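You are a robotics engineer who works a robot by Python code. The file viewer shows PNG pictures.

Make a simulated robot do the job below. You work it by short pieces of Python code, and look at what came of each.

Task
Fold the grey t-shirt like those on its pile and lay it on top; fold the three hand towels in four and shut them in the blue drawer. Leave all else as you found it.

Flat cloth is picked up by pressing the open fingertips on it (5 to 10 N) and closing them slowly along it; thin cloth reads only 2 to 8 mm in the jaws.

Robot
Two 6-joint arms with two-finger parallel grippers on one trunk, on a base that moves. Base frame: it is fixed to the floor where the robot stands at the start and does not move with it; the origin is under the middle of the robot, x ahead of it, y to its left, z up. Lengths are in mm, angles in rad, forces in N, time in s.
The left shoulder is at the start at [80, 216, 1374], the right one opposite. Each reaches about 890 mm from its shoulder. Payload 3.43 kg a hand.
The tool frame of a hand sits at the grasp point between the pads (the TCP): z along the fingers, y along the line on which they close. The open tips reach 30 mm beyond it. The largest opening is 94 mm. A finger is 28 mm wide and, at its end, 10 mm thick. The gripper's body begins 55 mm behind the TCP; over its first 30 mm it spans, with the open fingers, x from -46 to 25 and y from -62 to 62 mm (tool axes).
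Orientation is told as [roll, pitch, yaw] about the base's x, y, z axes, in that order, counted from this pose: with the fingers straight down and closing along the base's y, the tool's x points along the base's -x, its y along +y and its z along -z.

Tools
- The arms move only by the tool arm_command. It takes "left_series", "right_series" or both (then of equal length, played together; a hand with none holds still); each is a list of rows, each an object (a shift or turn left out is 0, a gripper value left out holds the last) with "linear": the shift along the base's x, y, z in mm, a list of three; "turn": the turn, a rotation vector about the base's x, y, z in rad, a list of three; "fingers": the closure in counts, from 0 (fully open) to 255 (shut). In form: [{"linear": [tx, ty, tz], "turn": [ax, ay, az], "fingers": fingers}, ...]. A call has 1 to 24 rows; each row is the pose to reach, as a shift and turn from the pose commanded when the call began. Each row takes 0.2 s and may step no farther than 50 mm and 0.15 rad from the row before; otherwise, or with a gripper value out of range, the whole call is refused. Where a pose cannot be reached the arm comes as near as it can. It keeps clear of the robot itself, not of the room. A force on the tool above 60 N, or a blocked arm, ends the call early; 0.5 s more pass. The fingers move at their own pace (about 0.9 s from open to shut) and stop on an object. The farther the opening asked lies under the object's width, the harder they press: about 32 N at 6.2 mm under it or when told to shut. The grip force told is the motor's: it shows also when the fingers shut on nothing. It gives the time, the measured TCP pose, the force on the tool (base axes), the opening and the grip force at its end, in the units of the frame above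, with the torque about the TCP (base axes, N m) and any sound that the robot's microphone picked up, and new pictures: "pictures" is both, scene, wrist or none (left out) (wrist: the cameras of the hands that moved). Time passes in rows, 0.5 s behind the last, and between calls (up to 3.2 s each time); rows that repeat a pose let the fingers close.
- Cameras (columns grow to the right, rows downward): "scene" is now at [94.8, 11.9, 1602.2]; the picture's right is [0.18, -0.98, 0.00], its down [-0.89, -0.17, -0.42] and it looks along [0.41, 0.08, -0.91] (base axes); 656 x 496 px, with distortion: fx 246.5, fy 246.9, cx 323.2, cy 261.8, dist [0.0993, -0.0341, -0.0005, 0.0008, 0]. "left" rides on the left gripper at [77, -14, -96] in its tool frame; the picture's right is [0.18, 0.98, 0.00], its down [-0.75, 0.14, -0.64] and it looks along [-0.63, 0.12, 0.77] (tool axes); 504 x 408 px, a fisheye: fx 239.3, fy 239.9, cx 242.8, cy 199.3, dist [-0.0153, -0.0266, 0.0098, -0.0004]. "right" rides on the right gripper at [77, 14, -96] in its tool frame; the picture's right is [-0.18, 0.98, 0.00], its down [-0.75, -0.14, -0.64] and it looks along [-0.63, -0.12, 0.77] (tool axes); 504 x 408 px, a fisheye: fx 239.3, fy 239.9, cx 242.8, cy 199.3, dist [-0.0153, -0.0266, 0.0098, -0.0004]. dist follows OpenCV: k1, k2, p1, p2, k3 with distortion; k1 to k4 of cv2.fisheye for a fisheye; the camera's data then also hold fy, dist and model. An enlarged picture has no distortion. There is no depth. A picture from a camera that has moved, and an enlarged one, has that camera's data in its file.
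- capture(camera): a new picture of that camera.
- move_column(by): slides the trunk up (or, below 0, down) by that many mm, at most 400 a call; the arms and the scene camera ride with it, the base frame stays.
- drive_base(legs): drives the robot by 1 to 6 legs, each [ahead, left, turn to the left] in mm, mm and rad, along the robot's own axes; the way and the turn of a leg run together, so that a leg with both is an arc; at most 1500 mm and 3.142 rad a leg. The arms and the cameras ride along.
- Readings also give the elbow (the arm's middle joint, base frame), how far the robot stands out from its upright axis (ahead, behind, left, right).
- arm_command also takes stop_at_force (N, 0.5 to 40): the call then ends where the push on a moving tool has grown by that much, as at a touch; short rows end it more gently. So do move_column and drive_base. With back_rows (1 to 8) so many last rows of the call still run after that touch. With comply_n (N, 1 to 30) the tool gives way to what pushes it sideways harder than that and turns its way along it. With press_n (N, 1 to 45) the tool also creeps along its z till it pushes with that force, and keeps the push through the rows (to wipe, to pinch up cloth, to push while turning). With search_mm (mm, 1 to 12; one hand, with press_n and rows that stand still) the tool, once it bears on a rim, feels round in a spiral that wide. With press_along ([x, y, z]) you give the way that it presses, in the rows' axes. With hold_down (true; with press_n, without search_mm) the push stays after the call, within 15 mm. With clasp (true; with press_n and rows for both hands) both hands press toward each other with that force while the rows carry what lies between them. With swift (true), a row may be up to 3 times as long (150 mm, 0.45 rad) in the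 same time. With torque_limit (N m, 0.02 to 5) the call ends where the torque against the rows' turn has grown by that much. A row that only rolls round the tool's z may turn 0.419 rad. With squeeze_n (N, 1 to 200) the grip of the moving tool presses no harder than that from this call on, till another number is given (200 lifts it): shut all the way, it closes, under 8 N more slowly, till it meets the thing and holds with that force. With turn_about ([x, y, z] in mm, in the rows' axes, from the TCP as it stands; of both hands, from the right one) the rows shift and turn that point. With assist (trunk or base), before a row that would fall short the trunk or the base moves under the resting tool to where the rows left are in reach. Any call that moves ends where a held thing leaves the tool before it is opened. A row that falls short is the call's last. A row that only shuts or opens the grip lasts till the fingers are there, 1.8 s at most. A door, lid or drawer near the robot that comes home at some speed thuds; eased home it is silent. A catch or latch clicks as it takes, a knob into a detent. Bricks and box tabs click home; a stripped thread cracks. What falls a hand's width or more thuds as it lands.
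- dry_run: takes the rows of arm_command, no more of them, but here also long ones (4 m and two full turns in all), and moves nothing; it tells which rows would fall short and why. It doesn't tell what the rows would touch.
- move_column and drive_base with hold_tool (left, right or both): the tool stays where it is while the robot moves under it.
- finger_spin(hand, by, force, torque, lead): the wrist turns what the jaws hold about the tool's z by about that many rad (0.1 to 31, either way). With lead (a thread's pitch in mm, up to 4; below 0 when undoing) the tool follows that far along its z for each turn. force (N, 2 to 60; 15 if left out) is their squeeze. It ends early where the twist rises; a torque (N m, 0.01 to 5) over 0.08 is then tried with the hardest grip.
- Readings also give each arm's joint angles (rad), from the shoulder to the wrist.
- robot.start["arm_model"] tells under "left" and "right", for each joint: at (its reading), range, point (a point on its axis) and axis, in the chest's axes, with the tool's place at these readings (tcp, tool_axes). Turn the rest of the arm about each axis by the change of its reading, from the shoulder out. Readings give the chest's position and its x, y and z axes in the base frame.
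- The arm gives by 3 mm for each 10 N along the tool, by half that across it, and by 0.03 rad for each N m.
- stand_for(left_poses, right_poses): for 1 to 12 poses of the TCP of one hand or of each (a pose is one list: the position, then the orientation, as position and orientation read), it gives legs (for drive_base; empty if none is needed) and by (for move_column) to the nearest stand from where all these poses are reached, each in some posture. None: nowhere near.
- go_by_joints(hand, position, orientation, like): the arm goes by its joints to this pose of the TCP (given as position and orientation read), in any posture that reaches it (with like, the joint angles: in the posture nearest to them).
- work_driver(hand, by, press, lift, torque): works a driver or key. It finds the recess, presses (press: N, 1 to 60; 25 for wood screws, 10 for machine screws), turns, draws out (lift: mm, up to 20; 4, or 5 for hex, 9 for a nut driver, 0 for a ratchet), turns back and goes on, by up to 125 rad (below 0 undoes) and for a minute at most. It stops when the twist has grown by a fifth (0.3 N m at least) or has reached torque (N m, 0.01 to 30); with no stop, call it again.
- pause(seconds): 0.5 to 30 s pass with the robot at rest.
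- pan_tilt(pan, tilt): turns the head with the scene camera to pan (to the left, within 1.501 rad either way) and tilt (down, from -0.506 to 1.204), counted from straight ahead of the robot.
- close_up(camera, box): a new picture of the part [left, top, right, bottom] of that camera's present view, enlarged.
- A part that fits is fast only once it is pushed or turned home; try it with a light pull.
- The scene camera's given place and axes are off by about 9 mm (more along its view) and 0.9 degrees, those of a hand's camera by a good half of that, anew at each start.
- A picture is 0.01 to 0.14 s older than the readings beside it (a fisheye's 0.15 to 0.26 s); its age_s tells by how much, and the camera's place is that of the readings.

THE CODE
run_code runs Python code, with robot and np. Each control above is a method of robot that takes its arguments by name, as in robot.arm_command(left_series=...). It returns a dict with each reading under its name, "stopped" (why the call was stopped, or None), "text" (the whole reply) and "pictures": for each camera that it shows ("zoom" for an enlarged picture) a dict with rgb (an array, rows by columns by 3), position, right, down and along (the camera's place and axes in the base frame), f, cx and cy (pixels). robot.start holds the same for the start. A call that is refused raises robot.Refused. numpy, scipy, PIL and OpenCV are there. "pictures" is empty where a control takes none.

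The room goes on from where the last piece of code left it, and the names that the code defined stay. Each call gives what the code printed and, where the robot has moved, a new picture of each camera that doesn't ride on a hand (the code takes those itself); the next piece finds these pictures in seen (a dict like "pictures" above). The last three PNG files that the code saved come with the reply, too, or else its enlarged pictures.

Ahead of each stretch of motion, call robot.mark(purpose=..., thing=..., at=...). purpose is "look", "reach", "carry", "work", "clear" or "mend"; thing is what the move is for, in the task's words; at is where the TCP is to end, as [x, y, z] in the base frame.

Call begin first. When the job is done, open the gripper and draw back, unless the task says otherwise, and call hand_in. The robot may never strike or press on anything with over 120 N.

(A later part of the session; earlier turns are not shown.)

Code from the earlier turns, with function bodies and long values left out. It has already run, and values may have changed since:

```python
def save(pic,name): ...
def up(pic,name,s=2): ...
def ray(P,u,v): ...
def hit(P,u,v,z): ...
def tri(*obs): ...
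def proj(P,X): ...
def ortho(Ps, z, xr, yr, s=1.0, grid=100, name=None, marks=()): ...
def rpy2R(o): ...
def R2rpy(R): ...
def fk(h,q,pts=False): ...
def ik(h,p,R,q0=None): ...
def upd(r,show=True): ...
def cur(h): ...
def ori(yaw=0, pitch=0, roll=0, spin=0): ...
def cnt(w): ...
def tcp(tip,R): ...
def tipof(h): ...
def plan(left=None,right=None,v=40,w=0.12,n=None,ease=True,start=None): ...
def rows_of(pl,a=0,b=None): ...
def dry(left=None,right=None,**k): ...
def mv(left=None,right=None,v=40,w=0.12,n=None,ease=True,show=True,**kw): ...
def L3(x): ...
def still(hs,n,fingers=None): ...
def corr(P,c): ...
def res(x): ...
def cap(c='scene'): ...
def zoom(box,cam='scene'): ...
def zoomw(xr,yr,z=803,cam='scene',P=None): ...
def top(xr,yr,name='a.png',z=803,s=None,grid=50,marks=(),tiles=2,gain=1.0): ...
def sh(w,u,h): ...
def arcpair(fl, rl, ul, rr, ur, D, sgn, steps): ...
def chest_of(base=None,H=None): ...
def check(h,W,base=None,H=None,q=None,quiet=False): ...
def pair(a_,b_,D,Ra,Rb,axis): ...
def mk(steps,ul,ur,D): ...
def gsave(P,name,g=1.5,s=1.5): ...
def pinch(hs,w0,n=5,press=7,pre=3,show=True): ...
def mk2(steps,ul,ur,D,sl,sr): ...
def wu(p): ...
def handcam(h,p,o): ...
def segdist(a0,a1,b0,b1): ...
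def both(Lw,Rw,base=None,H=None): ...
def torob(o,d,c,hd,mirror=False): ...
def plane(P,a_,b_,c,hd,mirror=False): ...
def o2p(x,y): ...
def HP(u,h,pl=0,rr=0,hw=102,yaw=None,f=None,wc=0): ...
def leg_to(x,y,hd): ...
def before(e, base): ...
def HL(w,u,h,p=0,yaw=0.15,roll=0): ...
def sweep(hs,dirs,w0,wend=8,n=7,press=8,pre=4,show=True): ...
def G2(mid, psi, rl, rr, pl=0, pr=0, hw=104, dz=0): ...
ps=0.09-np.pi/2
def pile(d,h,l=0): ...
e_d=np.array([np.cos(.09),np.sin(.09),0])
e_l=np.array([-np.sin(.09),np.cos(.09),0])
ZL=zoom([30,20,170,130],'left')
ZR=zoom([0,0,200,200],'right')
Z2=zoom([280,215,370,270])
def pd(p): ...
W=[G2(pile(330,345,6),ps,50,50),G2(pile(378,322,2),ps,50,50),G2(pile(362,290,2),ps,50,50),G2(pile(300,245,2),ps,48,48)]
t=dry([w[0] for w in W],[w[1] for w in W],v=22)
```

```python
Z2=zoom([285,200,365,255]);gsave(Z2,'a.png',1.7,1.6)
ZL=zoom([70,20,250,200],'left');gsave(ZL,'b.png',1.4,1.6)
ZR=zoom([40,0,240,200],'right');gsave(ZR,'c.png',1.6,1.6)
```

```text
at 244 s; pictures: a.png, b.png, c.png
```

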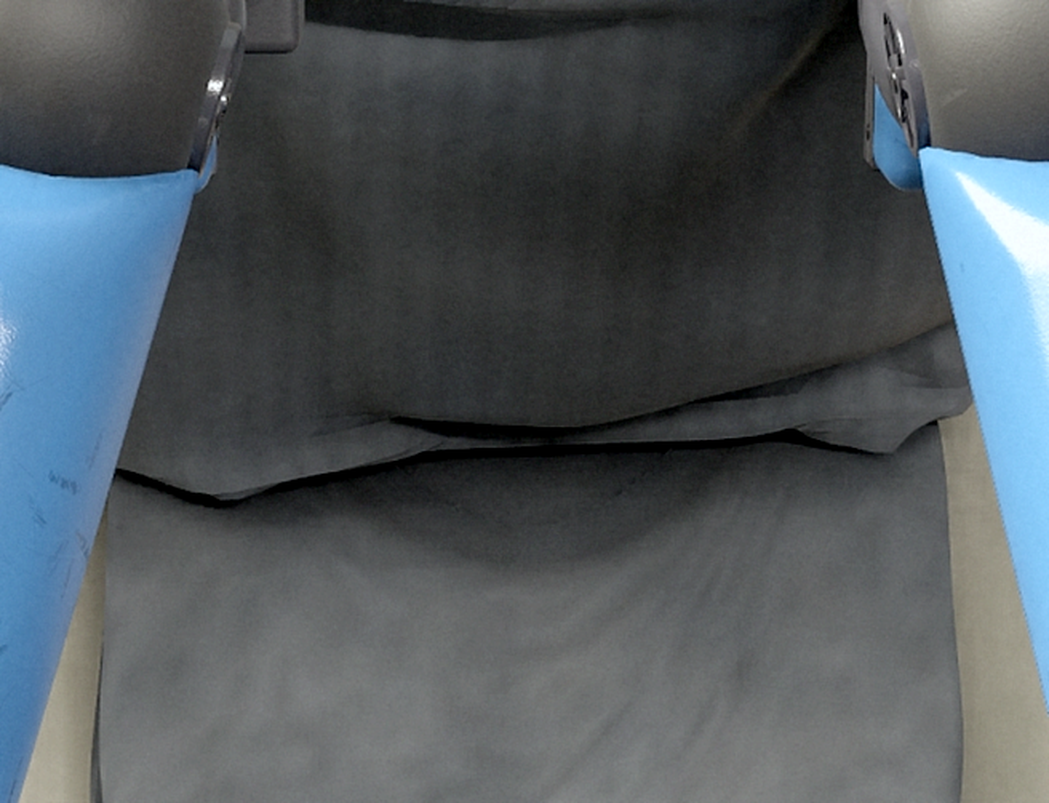

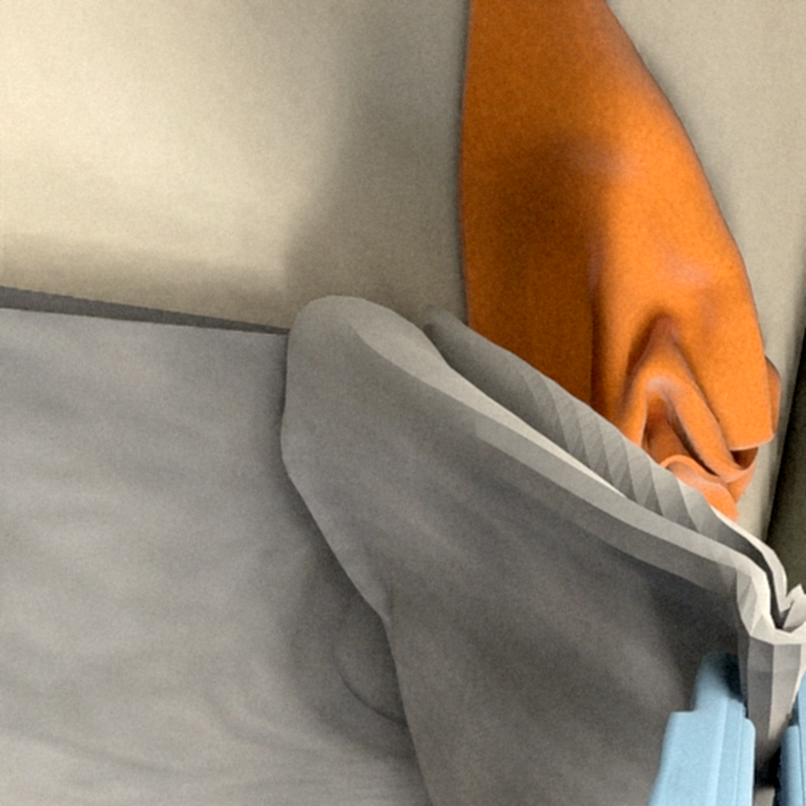

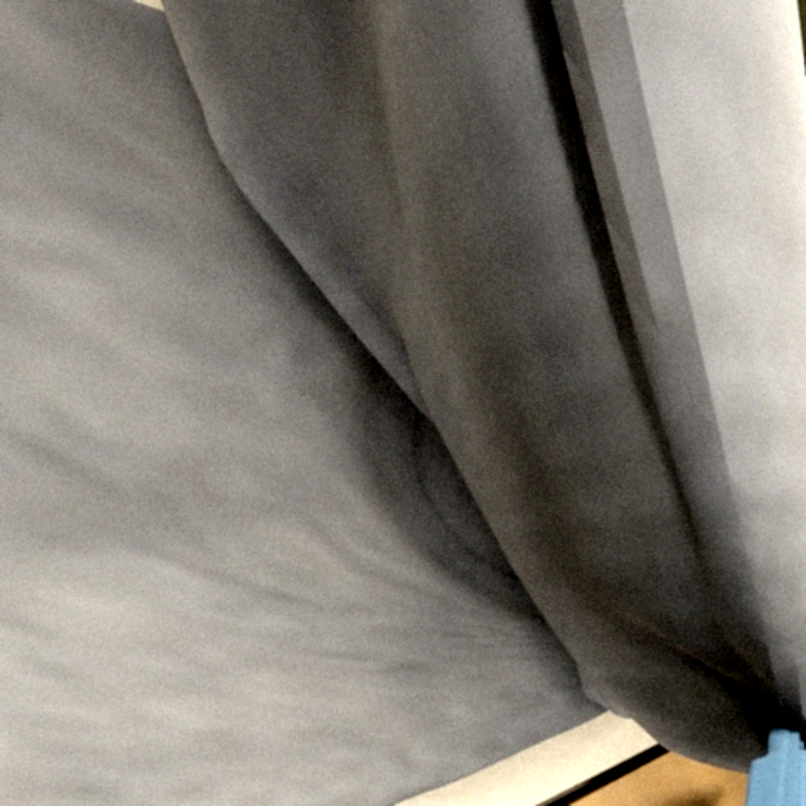

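```python
for uv in [(120,470),(228,497),(425,452),(600,444),(790,430),(885,452),(965,412),(400,418),(580,427),(950,325)]:
    print(uv,pd(hit(Z2,uv[0]/1.6,uv[1]/1.6,838)),pd(hit(Z2,uv[0]/1.6,uv[1]/1.6,850)))
for obs in [((Z2,228/1.6,497/1.6),(ZL,284/1.6,455/1.6),(ZR,222/1.6,160/1.6)),((Z2,885/1.6,452/1.6),(ZR,583/1.6,695/1.6))]:
    X,e=tri(*obs);print(X,e,pd(X))
for z in (815,840,860): print(z,pd(hit(ZL,432/1.6,315/1.6,z)),pd(hit(ZL,335/1.6,297/1.6,z)),pd(hit(ZL,290/1.6,335/1.6,z)))
```

```text
(120, 470) [290. 135.   3.] [282. 134.  15.]
(228, 497) [279.  99.   3.] [271.  98.  15.]
(425, 452) [296.  34.   3.] [288.  34.  15.]
(600, 444) [299. -24.   3.] [291. -24.  15.]
(790, 430) [304. -88.   3.] [296. -86.  15.]
(885, 452) [ 295. -119.    3.] [ 287. -117.   15.]
(965, 412) [ 311. -147.    3.] [ 303. -145.   15.]
(400, 418) [310.  42.   3.] [302.  42.  15.]
(580, 427) [306. -18.   3.] [298. -17.  15.]
(950, 325) [ 347. -144.    3.] [ 338. -142.   15.]
[806.4 115.4 849.9] [2.4, 1.2, 1.4] [272. 100.  15.]
[842.  -99.7 848.9] [0.4, 0.4] [ 288. -117.   14.]
815 [352. 149. -20.] [314. 150. -20.] [294. 136. -20.]
840 [341. 151.   5.] [305. 152.   5.] [287. 139.   5.]
860 [331. 153.  25.] [298. 154.  25.] [281. 142.  25.]
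at 244 s; pictures: none, as the robot has not moved
```

```python
W=[G2(pile(225,195,2),ps,47,47),G2(pile(140,130,2),ps,45,45),G2(pile(85,72,2),ps,42,42),G2(pile(62,36,2),ps,40,40)]
t=dry([w[0] for w in W],[w[1] for w in W],v=26)
if 'every row' in t:
    mv([w[0] for w in W],[w[1] for w in W],v=26)
    Z=zoom([265,195,385,335]);gsave(Z,'a.png',1.5,1.5)
    gsave(cap('left'),'b.png',1.4,1.6);gsave(cap('right'),'c.png',1.4,1.6)
```

```text
14 rows: every row is in reach
t=247.1 stop=None base=[140.5, -29.8, 0.087] chest=[138.2, -28.8, 1504.6]
 left: p=[577.9, 99.9, 894.0] o=[0.7, -0.009, -1.48] F=[1.8, 1.2, 2.1] w=9.9 g=32.0 q=[-0.483, -0.206, 0.0, 1.604, -0.424, -0.801, -0.876]
 right: p=[596.0, -106.9, 893.7] o=[0.698, -0.003, -1.484] F=[1.6, 0.5, 2.5] w=7.2 g=26.8 q=[-0.393, -0.236, 0.0, 1.628, -0.367, -0.768, 2.145]
 left joints allow a turn about the tool's z of: [2.094, -3.84]
 right joints allow a turn about the tool's z of: [0.873, -5.061]
at 247 s; pictures: scene, a.png, b.png, c.png
```

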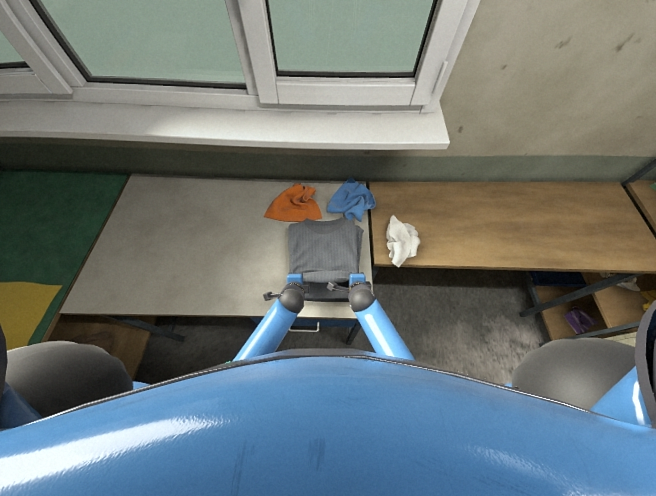

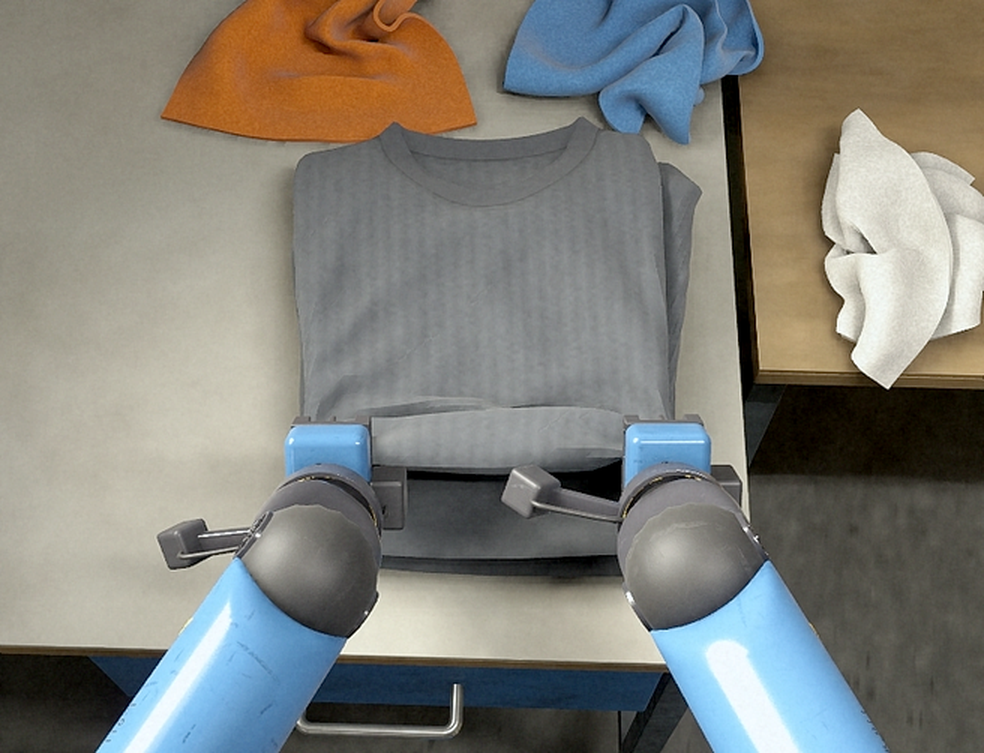

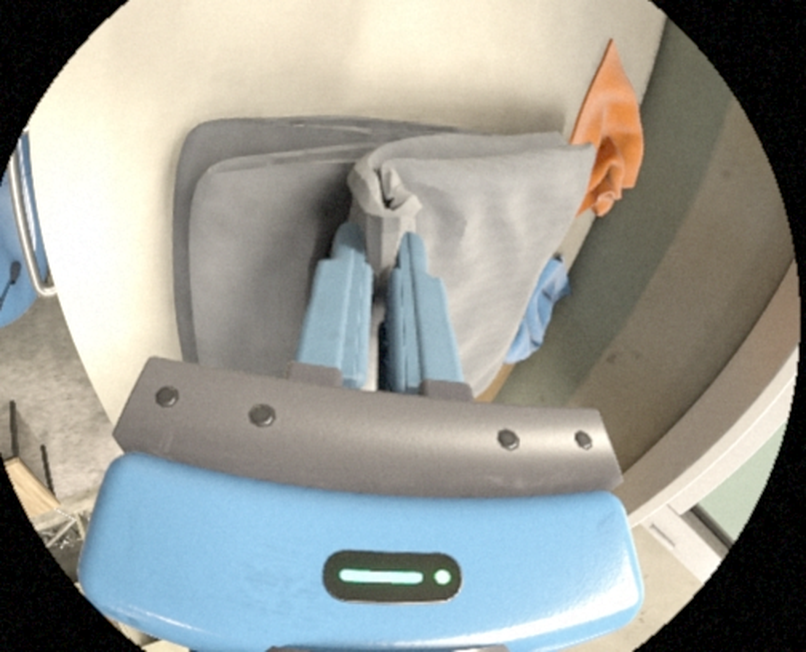

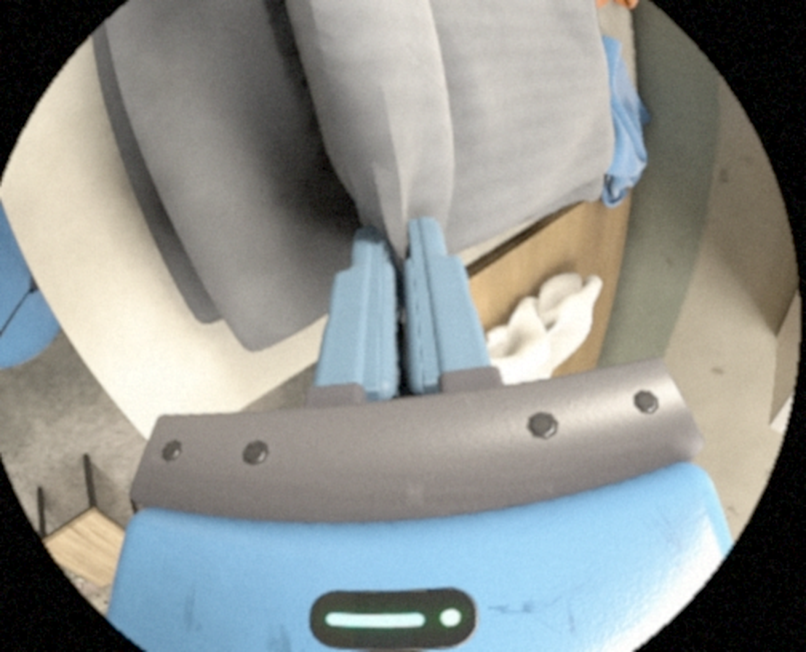

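```python
marks=[(534,122),(556,-140),(847,154),(869,-115),(889,96),(904,-51),tipof('left'),tipof('right')]
Ps=top((480,980),(-230,230),'a.png',z=852,gain=1.3,marks=marks)
ZL=zoom([150,50,330,200],'left');gsave(ZL,'b.png',1.3,1.6)
for uv in [(297,157),(395,123),(583,118),(650,140),(700,190),(300,400),(672,400)]:
    print(uv,pd(hit(Z,uv[0]/1.5,uv[1]/1.5,852)))
```

```text
(297, 157) [325. 158.  17.]
(395, 123) [358.  80.  17.]
(583, 118) [362. -75.  17.]
(650, 140) [ 339. -128.   17.]
(700, 190) [ 290. -165.   17.]
(300, 400) [108. 144.  17.]
(672, 400) [ 105. -129.   17.]
at 247 s; pictures: a.png, b.png
```

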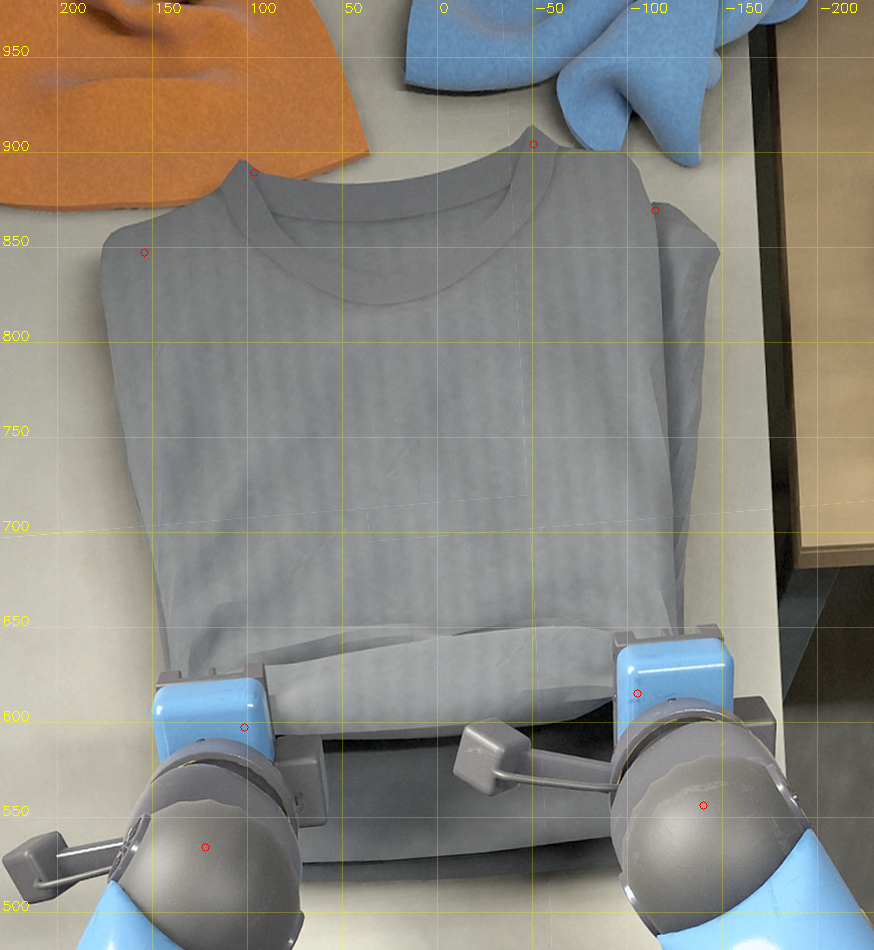

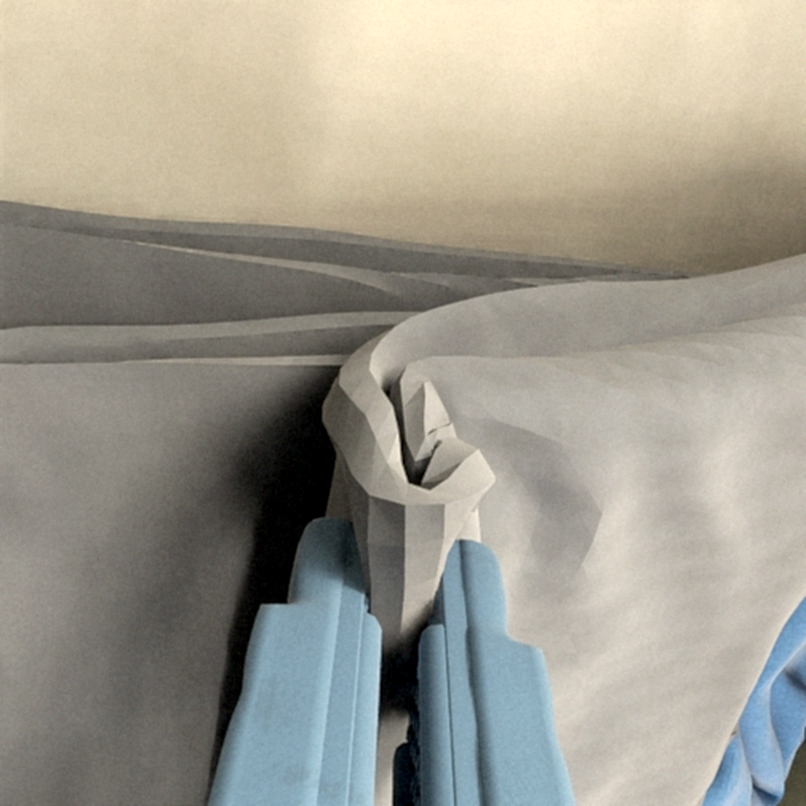

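```python
robot.mark(purpose='clear',thing='grey t-shirt',at=L3(pile(-40,70)))
W=[G2(pile(55,24,0),ps,30,30)]
W2=[G2(pile(50,22,0),ps,27,27),G2(pile(25,19,0),ps,22,22),G2(pile(-20,19,0),ps,20,20),G2(pile(-38,45,0),ps,20,20)]
t=dry([w[0] for w in W+W2],[w[1] for w in W+W2],v=14)
if 'every row' in t:
    mv([w[0]+(cnt(24),) for w in W],[w[1]+(cnt(24),) for w in W],v=14,n=3) if False else None
    pl=plan([W[0][0]],[W[0][1]],n=3);kw=rows_of(pl)
    for k in kw: kw[k][-1]['fingers']=cnt(24);kw[k].append(dict(kw[k][-1]))
    upd(robot.arm_command(**kw))
    Z=zoom([265,195,385,335]);gsave(Z,'a.png',1.5,1.5)
    ZL=zoom([150,50,330,200],'left');gsave(ZL,'b.png',1.3,1.6);gsave(cap('right'),'c.png',1.4,1.6)
```

```text
11 rows: every row is in reach
t=249.0 stop=None base=[140.5, -29.8, 0.087] chest=[137.8, -28.8, 1504.6]
 left: p=[574.9, 98.0, 885.6] o=[0.518, 0.002, -1.484] F=[1.0, 0.9, 1.0] w=24.0 g=0.7 q=[-0.449, -0.147, 0.0, 1.59, -0.262, -0.984, -1.028]
 right: p=[594.5, -109.3, 884.7] o=[0.52, -0.002, -1.48] F=[1.4, 1.3, 0.8] w=24.3 g=0.1 q=[-0.344, -0.176, 0.0, 1.614, -0.206, -0.955, 1.99]
 left joints allow a turn about the tool's z of: [1.92, -4.014]
 right joints allow a turn about the tool's z of: [0.873, -4.887]
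at 249 s; pictures: scene, a.png, b.png, c.png
```

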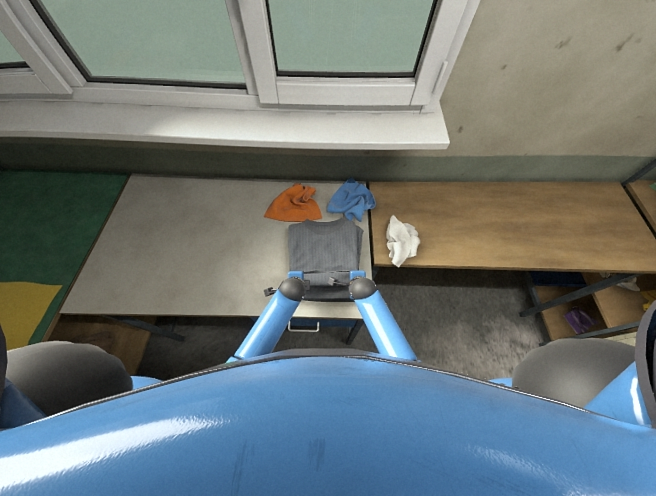

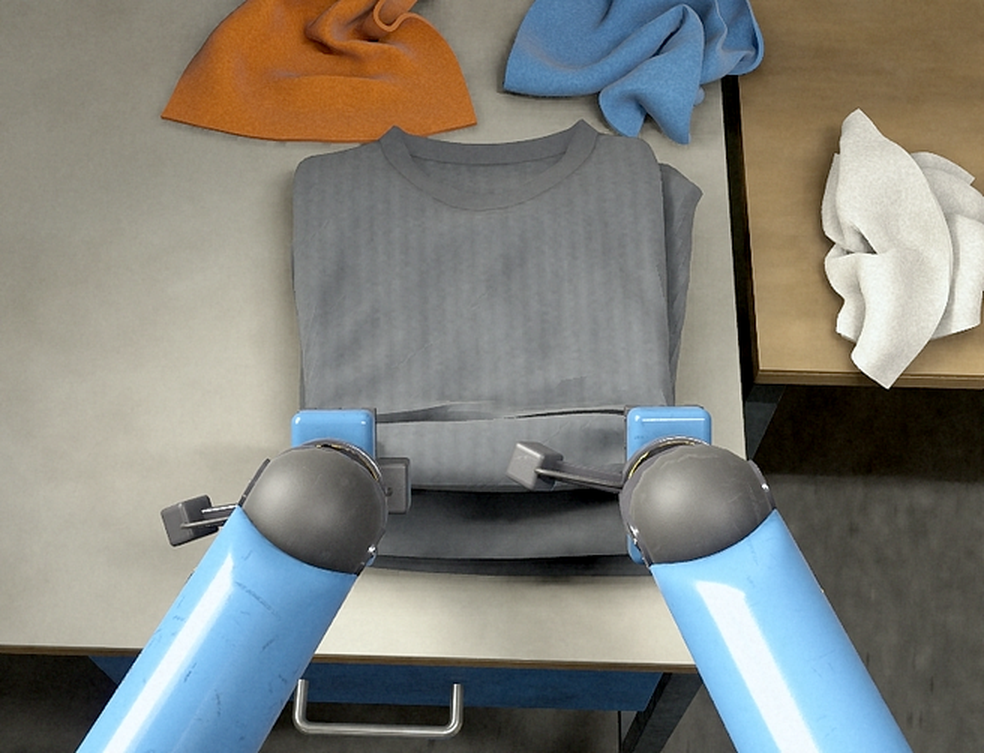

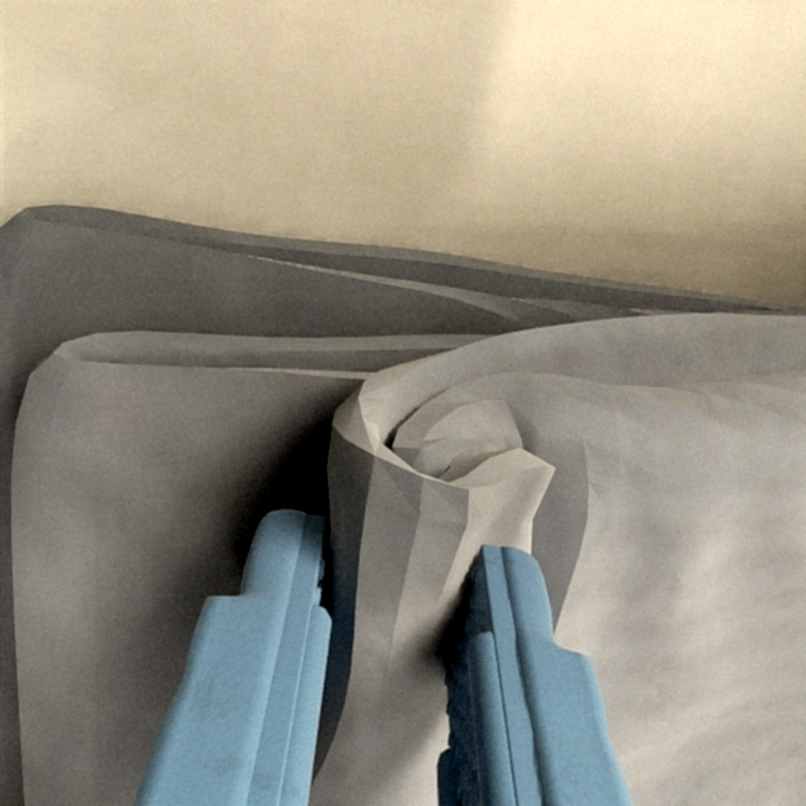

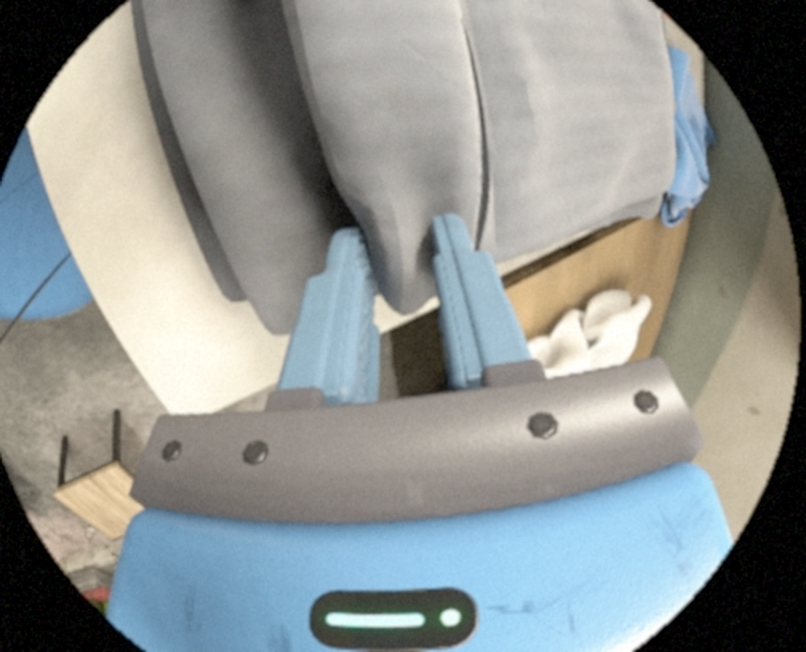

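```python
PR=cap('right');ZR=zoom([160,0,360,200],'right');gsave(ZR,'c.png',1.2,1.6)
Z2=zoom([295,255,360,305]);gsave(Z2,'a.png',1.3,1.6)
def dh_line(P,u,v):
    o,dd=ray(P,u,v);o=o-pile(0,0);return np.array([o@e_d,o[2]]),np.array([dd@e_d,dd[2]]),o@e_l,dd@e_l
def dh(o1,o2):
    a,da,la,dla=dh_line(*o1);b,db,lb,dlb=dh_line(*o2);t=np.linalg.solve(np.stack([da,-db],1),b-a);return (a+t[0]*da).round(1),round(la+t[0]*dla),round(lb+t[1]*dlb)
print(dh((Z,590/1.5,409/1.5),(PR,483/1.6,120/1.6)))
print(dh((Z,560/1.5,409/1.5),(PR,470/1.6,40/1.6)))
print(dh((Z,540/1.5,558/1.5),(PR,165/1.6,100/1.6)))
```

```text
(array([91.5, 32.1]), -67, -59)
(array([93.3, 28.7]), -45, -29)
(array([ -5.7, -10.2]), -29, -23)
at 249 s; pictures: c.png, a.png
```

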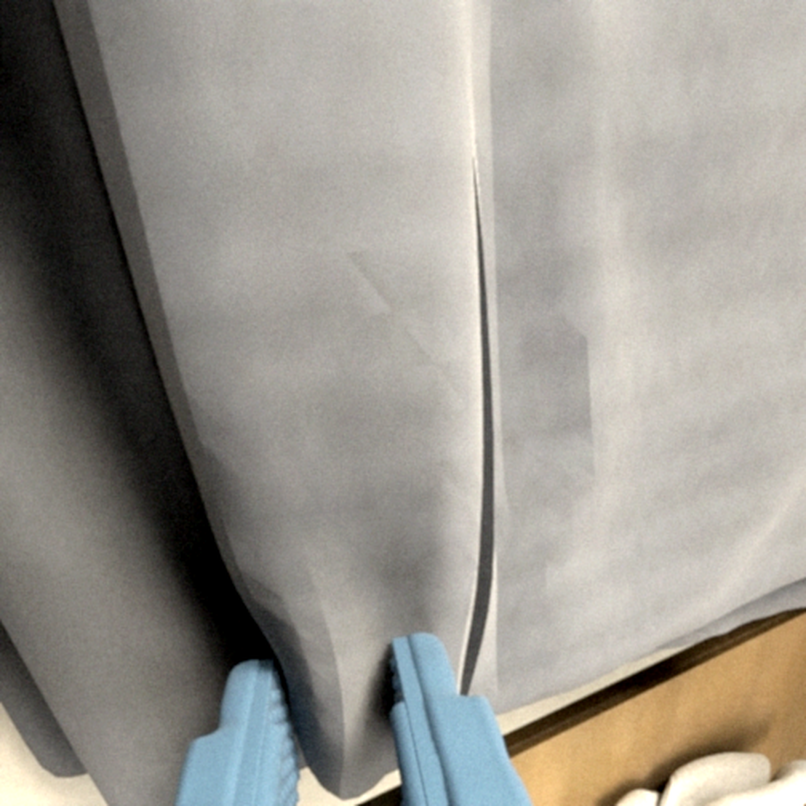

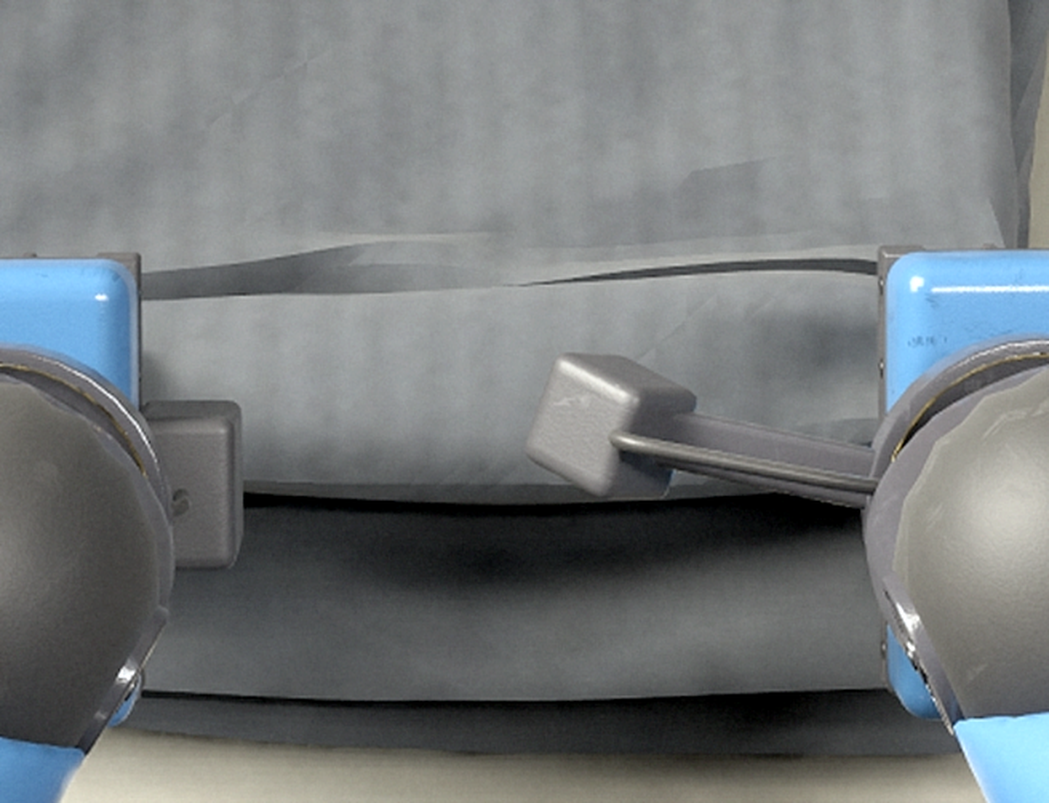

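```python
robot.mark(purpose='work',thing='grey t-shirt: roll out its fold edge',at=L3(pile(0,50)))
W=[G2(pile(58,36,0),ps,20,20),G2(pile(64,36,0),ps,8,8),G2(pile(62,20,0),ps,0,0),G2(pile(40,19,0),ps,0,0),G2(pile(5,19,0),ps,0,0)]
L_=[w[0]+(cnt(92),) for w in W];R_=[w[1]+(cnt(92),) for w in W]
t=dry(L_,R_,v=14,w=0.1)
if 'every row' in t:
    mv(L_,R_,v=14,w=0.1)
    Z=zoom([265,195,385,335]);gsave(Z,'a.png',1.5,1.5)
    ZL=zoom([150,50,370,230],'left');gsave(ZL,'b.png',1.3,1.6);gsave(cap('right'),'c.png',1.4,1.6)
```

```text
11 rows: every row is in reach
t=251.8 stop=None base=[140.5, -29.8, 0.087] chest=[137.8, -28.8, 1504.6]
 left: p=[540.7, 95.5, 883.8] o=[0.003, 0.002, -1.482] F=[0.9, 1.2, 0.4] w=92.1 g=0.4 q=[-0.367, 0.007, 0.0, 1.511, -0.002, -1.515, -1.203]
 right: p=[559.6, -111.8, 883.9] o=[0.005, -0.003, -1.478] F=[0.4, 0.5, 0.9] w=91.8 g=0.2 q=[-0.284, -0.019, 0.0, 1.539, -0.005, -1.517, 1.85]
 left joints allow a turn about the tool's z of: [1.745, -4.189]
 right joints allow a turn about the tool's z of: [1.047, -4.712]
at 252 s; pictures: scene, a.png, b.png, c.png
```

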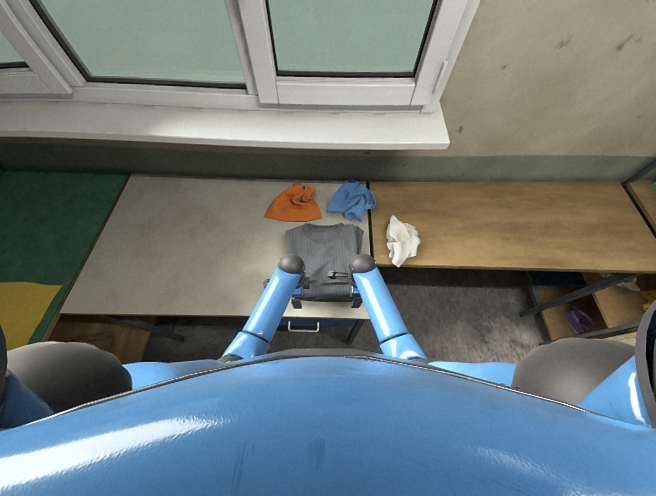

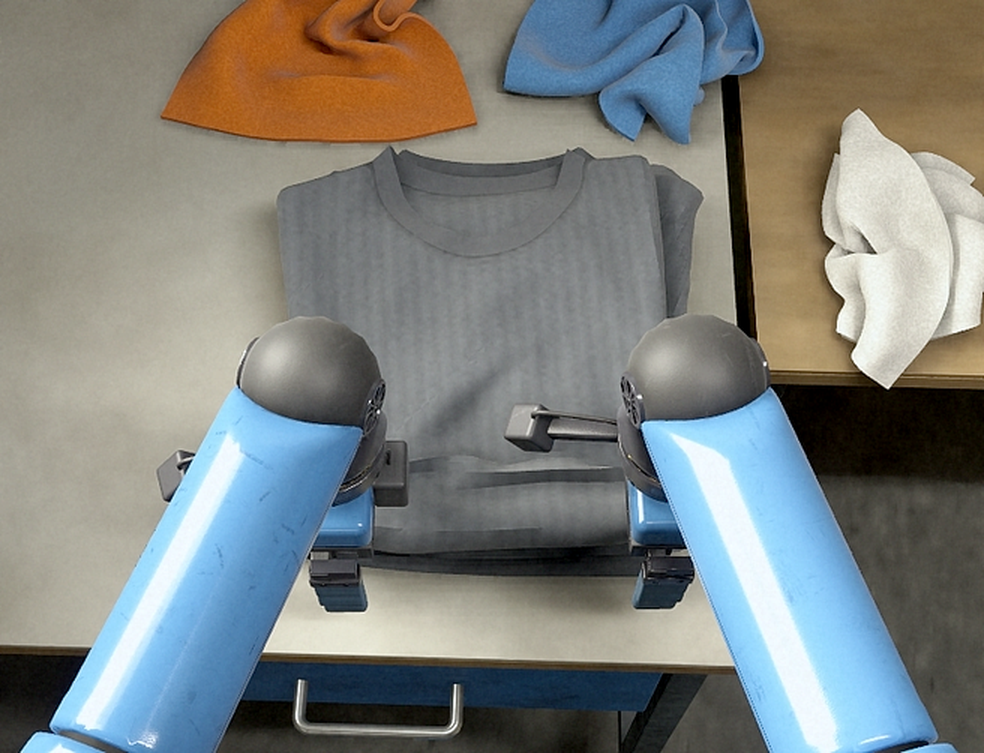

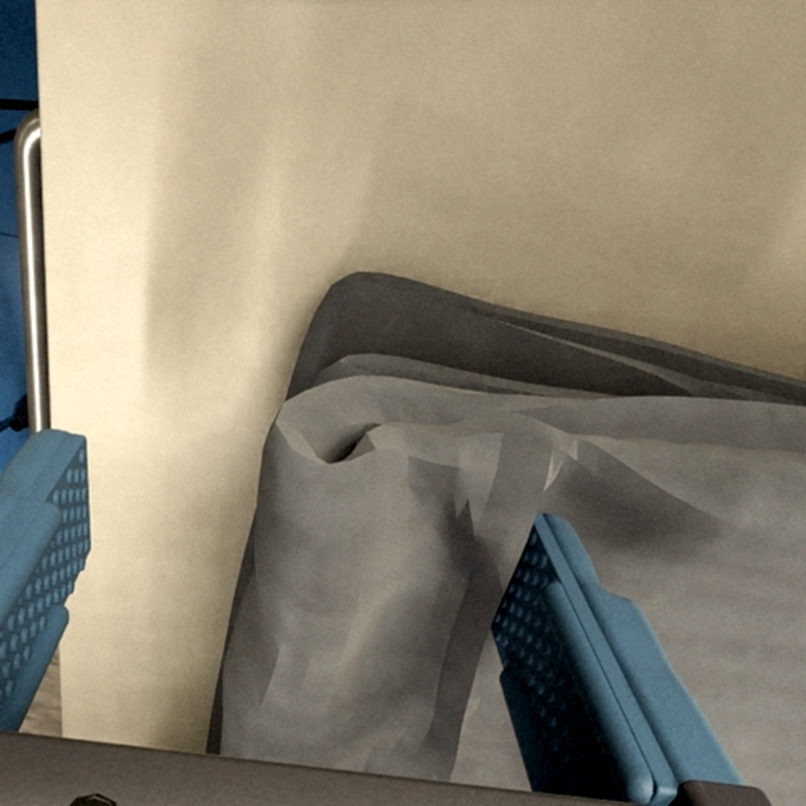

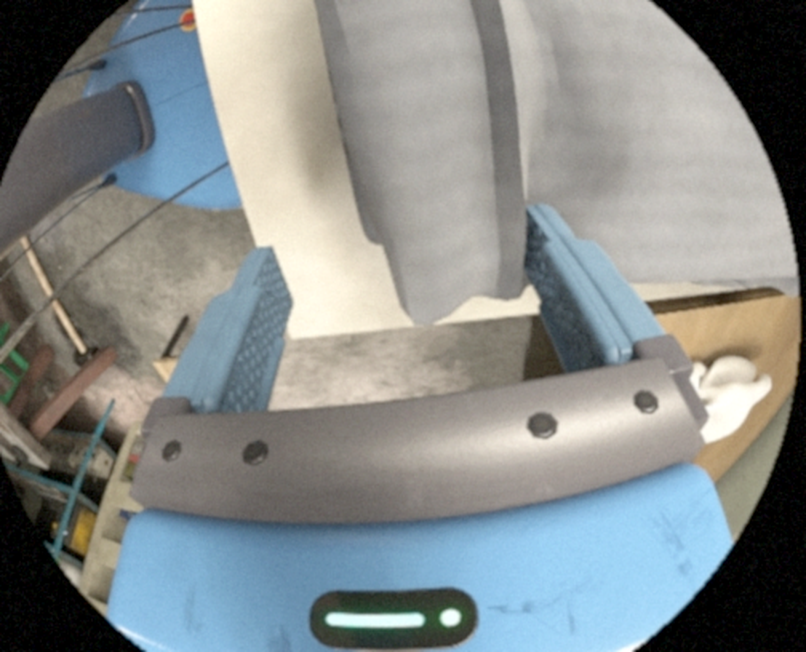

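```python
ZL=zoom([200,110,380,270],'left');gsave(ZL,'b.png',1.1,1.8)
ZR=zoom([190,0,420,230],'right');gsave(ZR,'c.png',1.1,1.6)
Z2=zoom([295,255,360,305]);gsave(Z2,'a.png',1.3,1.6)
for uv in [(280,190),(390,147),(570,150),(645,157),(700,195),(670,168),(500,550),(500,485),(500,462)]:
    print(uv,pd(hit(Z,uv[0]/1.5,uv[1]/1.5,852)))
```

```text
(280, 190) [293. 170.  17.]
(390, 147) [334.  83.  17.]
(570, 150) [330. -63.  17.]
(645, 157) [ 323. -123.   17.]
(700, 195) [ 286. -164.   17.]
(670, 168) [ 312. -142.   17.]
(500, 550) [-8. -1. 17.]
(500, 485) [40. -1. 17.]
(500, 462) [58. -2. 17.]
at 252 s; pictures: b.png, c.png, a.png
```

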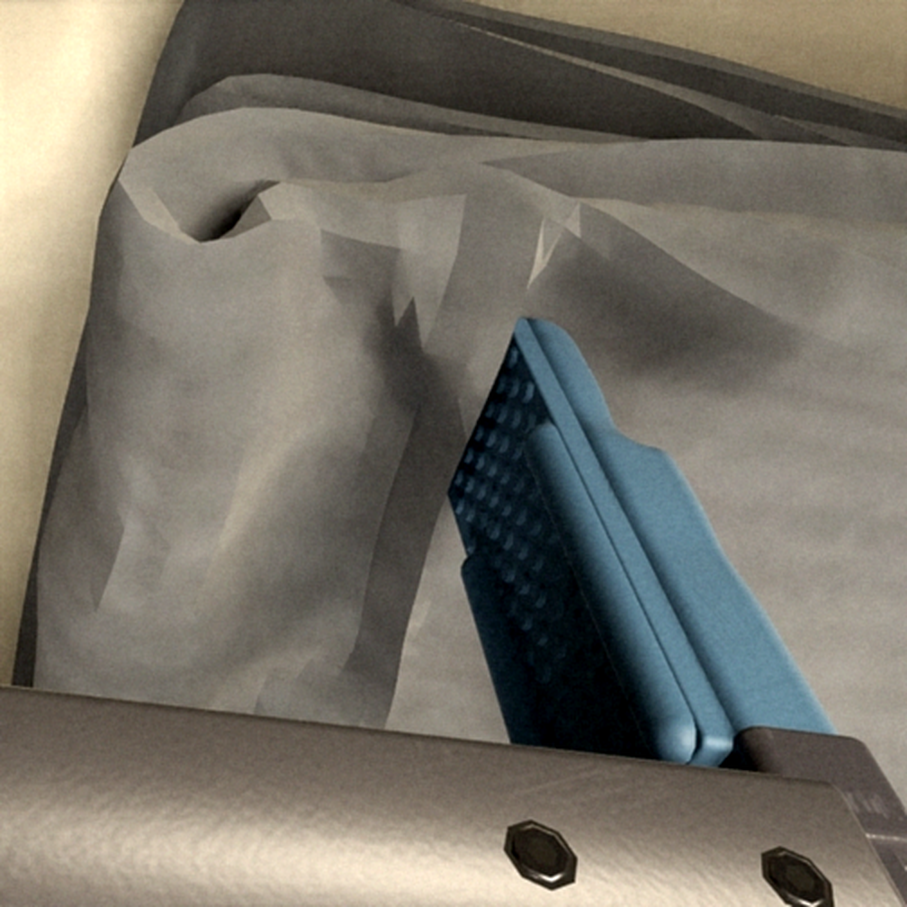

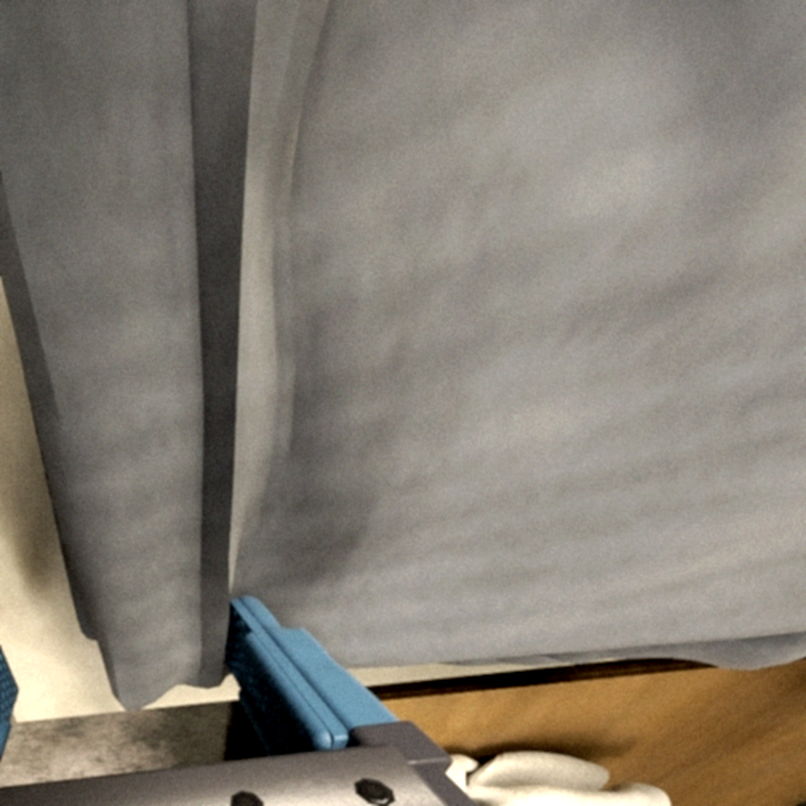

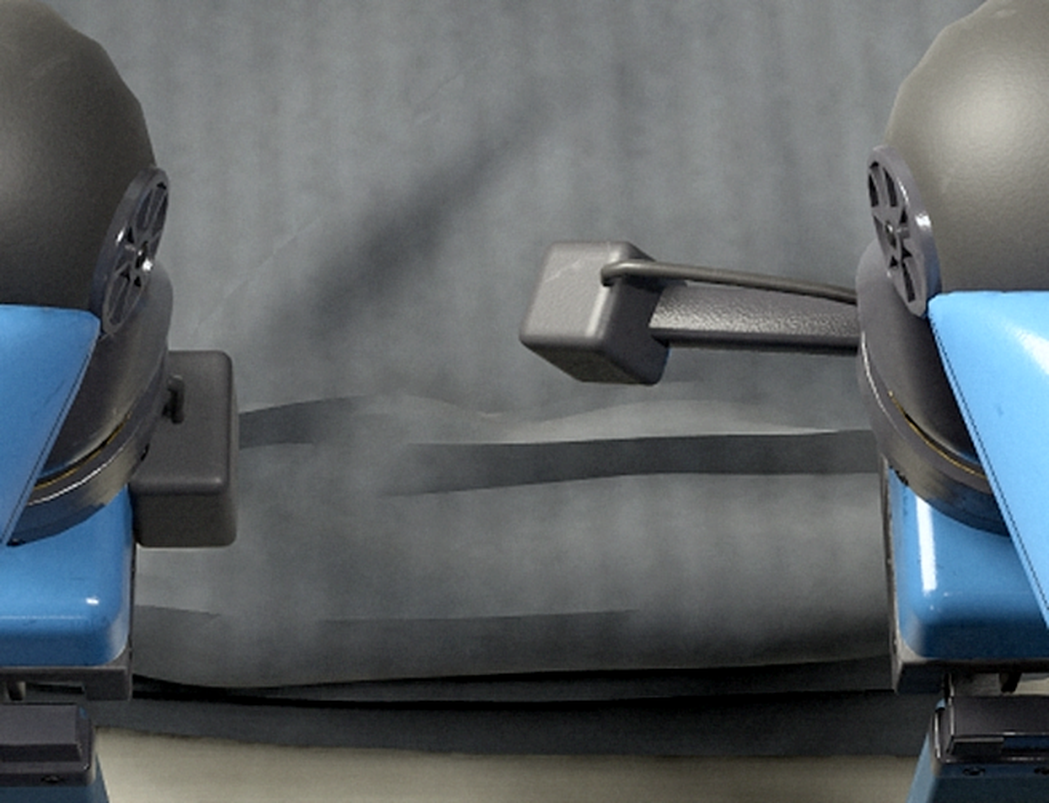

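```python
robot.mark(purpose='mend',thing='grey t-shirt: smooth the top half',at=L3(pile(270,70)))
def PP(d,h,l,roll,yaw=ps,pitch=0):
    R=ori(yaw,pitch,roll);return (tcp(pile(d,h,l),R),R)
L_=[PP(20,50,104,3)+(255,),PP(140,62,115,15),PP(262,48,128,27)];R_=[PP(20,50,-104,3)+(255,),PP(150,62,-96,15),PP(290,48,-88,27)]
t=dry(L_+[PP(295,12,100,27)],R_+[PP(300,12,-110,27)],v=35)
if 'every row' in t:
    mv(L_,R_,v=35)
    Ps=top((480,980),(-230,230),'a.png',z=852,gain=1.3,marks=marks[:6])
    PL=cap('left');PR=cap('right');gsave(PL,'b.png',1.2,1.8);gsave(PR,'c.png',1.2,1.8)
```

```text
12 rows: left hand would fall short: row 12 (row 12: the arm is stretched; short by 13.0 mm and 0.0 rad; the last pose is in reach with the trunk moved by -150.0 mm; with assist the robot looks for a place from which the rows are in reach)
right hand would fall short: row 11, 12 (row 11: the arm is stretched; short by 4.0 mm and 0.0 rad; the last pose is in reach with the trunk moved by -100.0 mm; with assist the robot looks for a place from which the rows are in reach)
at 252 s; pictures: scene
```

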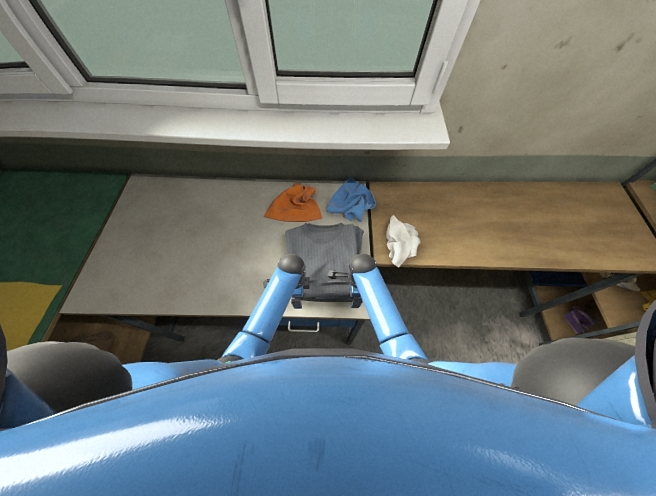

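```python
dzc=170
L_=[PP(15,70,104,3)+(255,),PP(140,190,115,18),PP(262,48+dzc,128,24)];R_=[PP(15,70,-104,3)+(255,),PP(150,190,-96,18),PP(290,48+dzc,-88,24)]
both([PP(262,48,128,24),PP(295,12,100,24)],[PP(290,48,-88,24),PP(300,12,-110,24)],H=1504-dzc)
t=dry(L_,R_,v=45)
if 'every row' in t:
    mv(L_,R_,v=45)
    upd(robot.move_column(by=-dzc))
    Ps=top((480,980),(-230,230),'a.png',z=852,gain=1.3,marks=marks[:6])
    PL=cap('left');PR=cap('right');gsave(PL,'b.png',1.2,1.8);gsave(PR,'c.png',1.2,1.8)
```

```text
err 0.0 0.0 [-0.21  0.46  1.46 -0.08 -1.5  -1.37] [-0.21  0.54  1.31 -0.09 -1.45  1.77] gap 218 elb z 1025 1043
err 0.0 0.0 [-0.24  0.56  1.18 -0.1  -1.33 -1.32] [-0.17  0.55  1.19 -0.07 -1.33  1.74] gap 210 elb z 1046 1044
10 rows: every row is in reach
t=254.6 stop=None base=[140.4, -29.8, 0.087] chest=[137.7, -28.8, 1504.6]
 left: p=[782.4, 141.1, 1080.7] o=[0.414, 0.0, -1.48] F=[0.2, 0.9, 0.8] w=0.0 g=24.6 q=[-0.206, 0.459, 0.0, 1.456, -0.084, -1.51, -1.374]
 right: p=[829.7, -71.9, 1080.6] o=[0.417, 0.007, -1.484] F=[1.0, 0.5, 0.5] w=0.0 g=24.7 q=[-0.209, 0.545, 0.0, 1.314, -0.079, -1.447, 1.775]
 left joints allow a turn about the tool's z of: [1.571, -4.363]
 right joints allow a turn about the tool's z of: [1.222, -4.712]
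t=257.3 stop=None base=[140.5, -29.8, 0.087] chest=[137.7, -28.8, 1334.8]
 left: p=[782.6, 141.2, 910.9] o=[0.415, 0.0, -1.48] F=[1.2, 2.3, 1.0] w=0.0 g=25.0 q=[-0.204, 0.459, 0.0, 1.456, -0.084, -1.508, -1.375]
 right: p=[829.8, -71.8, 911.3] o=[0.417, 0.007, -1.484] F=[0.0, 0.5, 0.1] w=0.0 g=25.2 q=[-0.209, 0.543, 0.0, 1.316, -0.079, -1.449, 1.775]
at 257 s; pictures: scene, a.png, b.png, c.png
```

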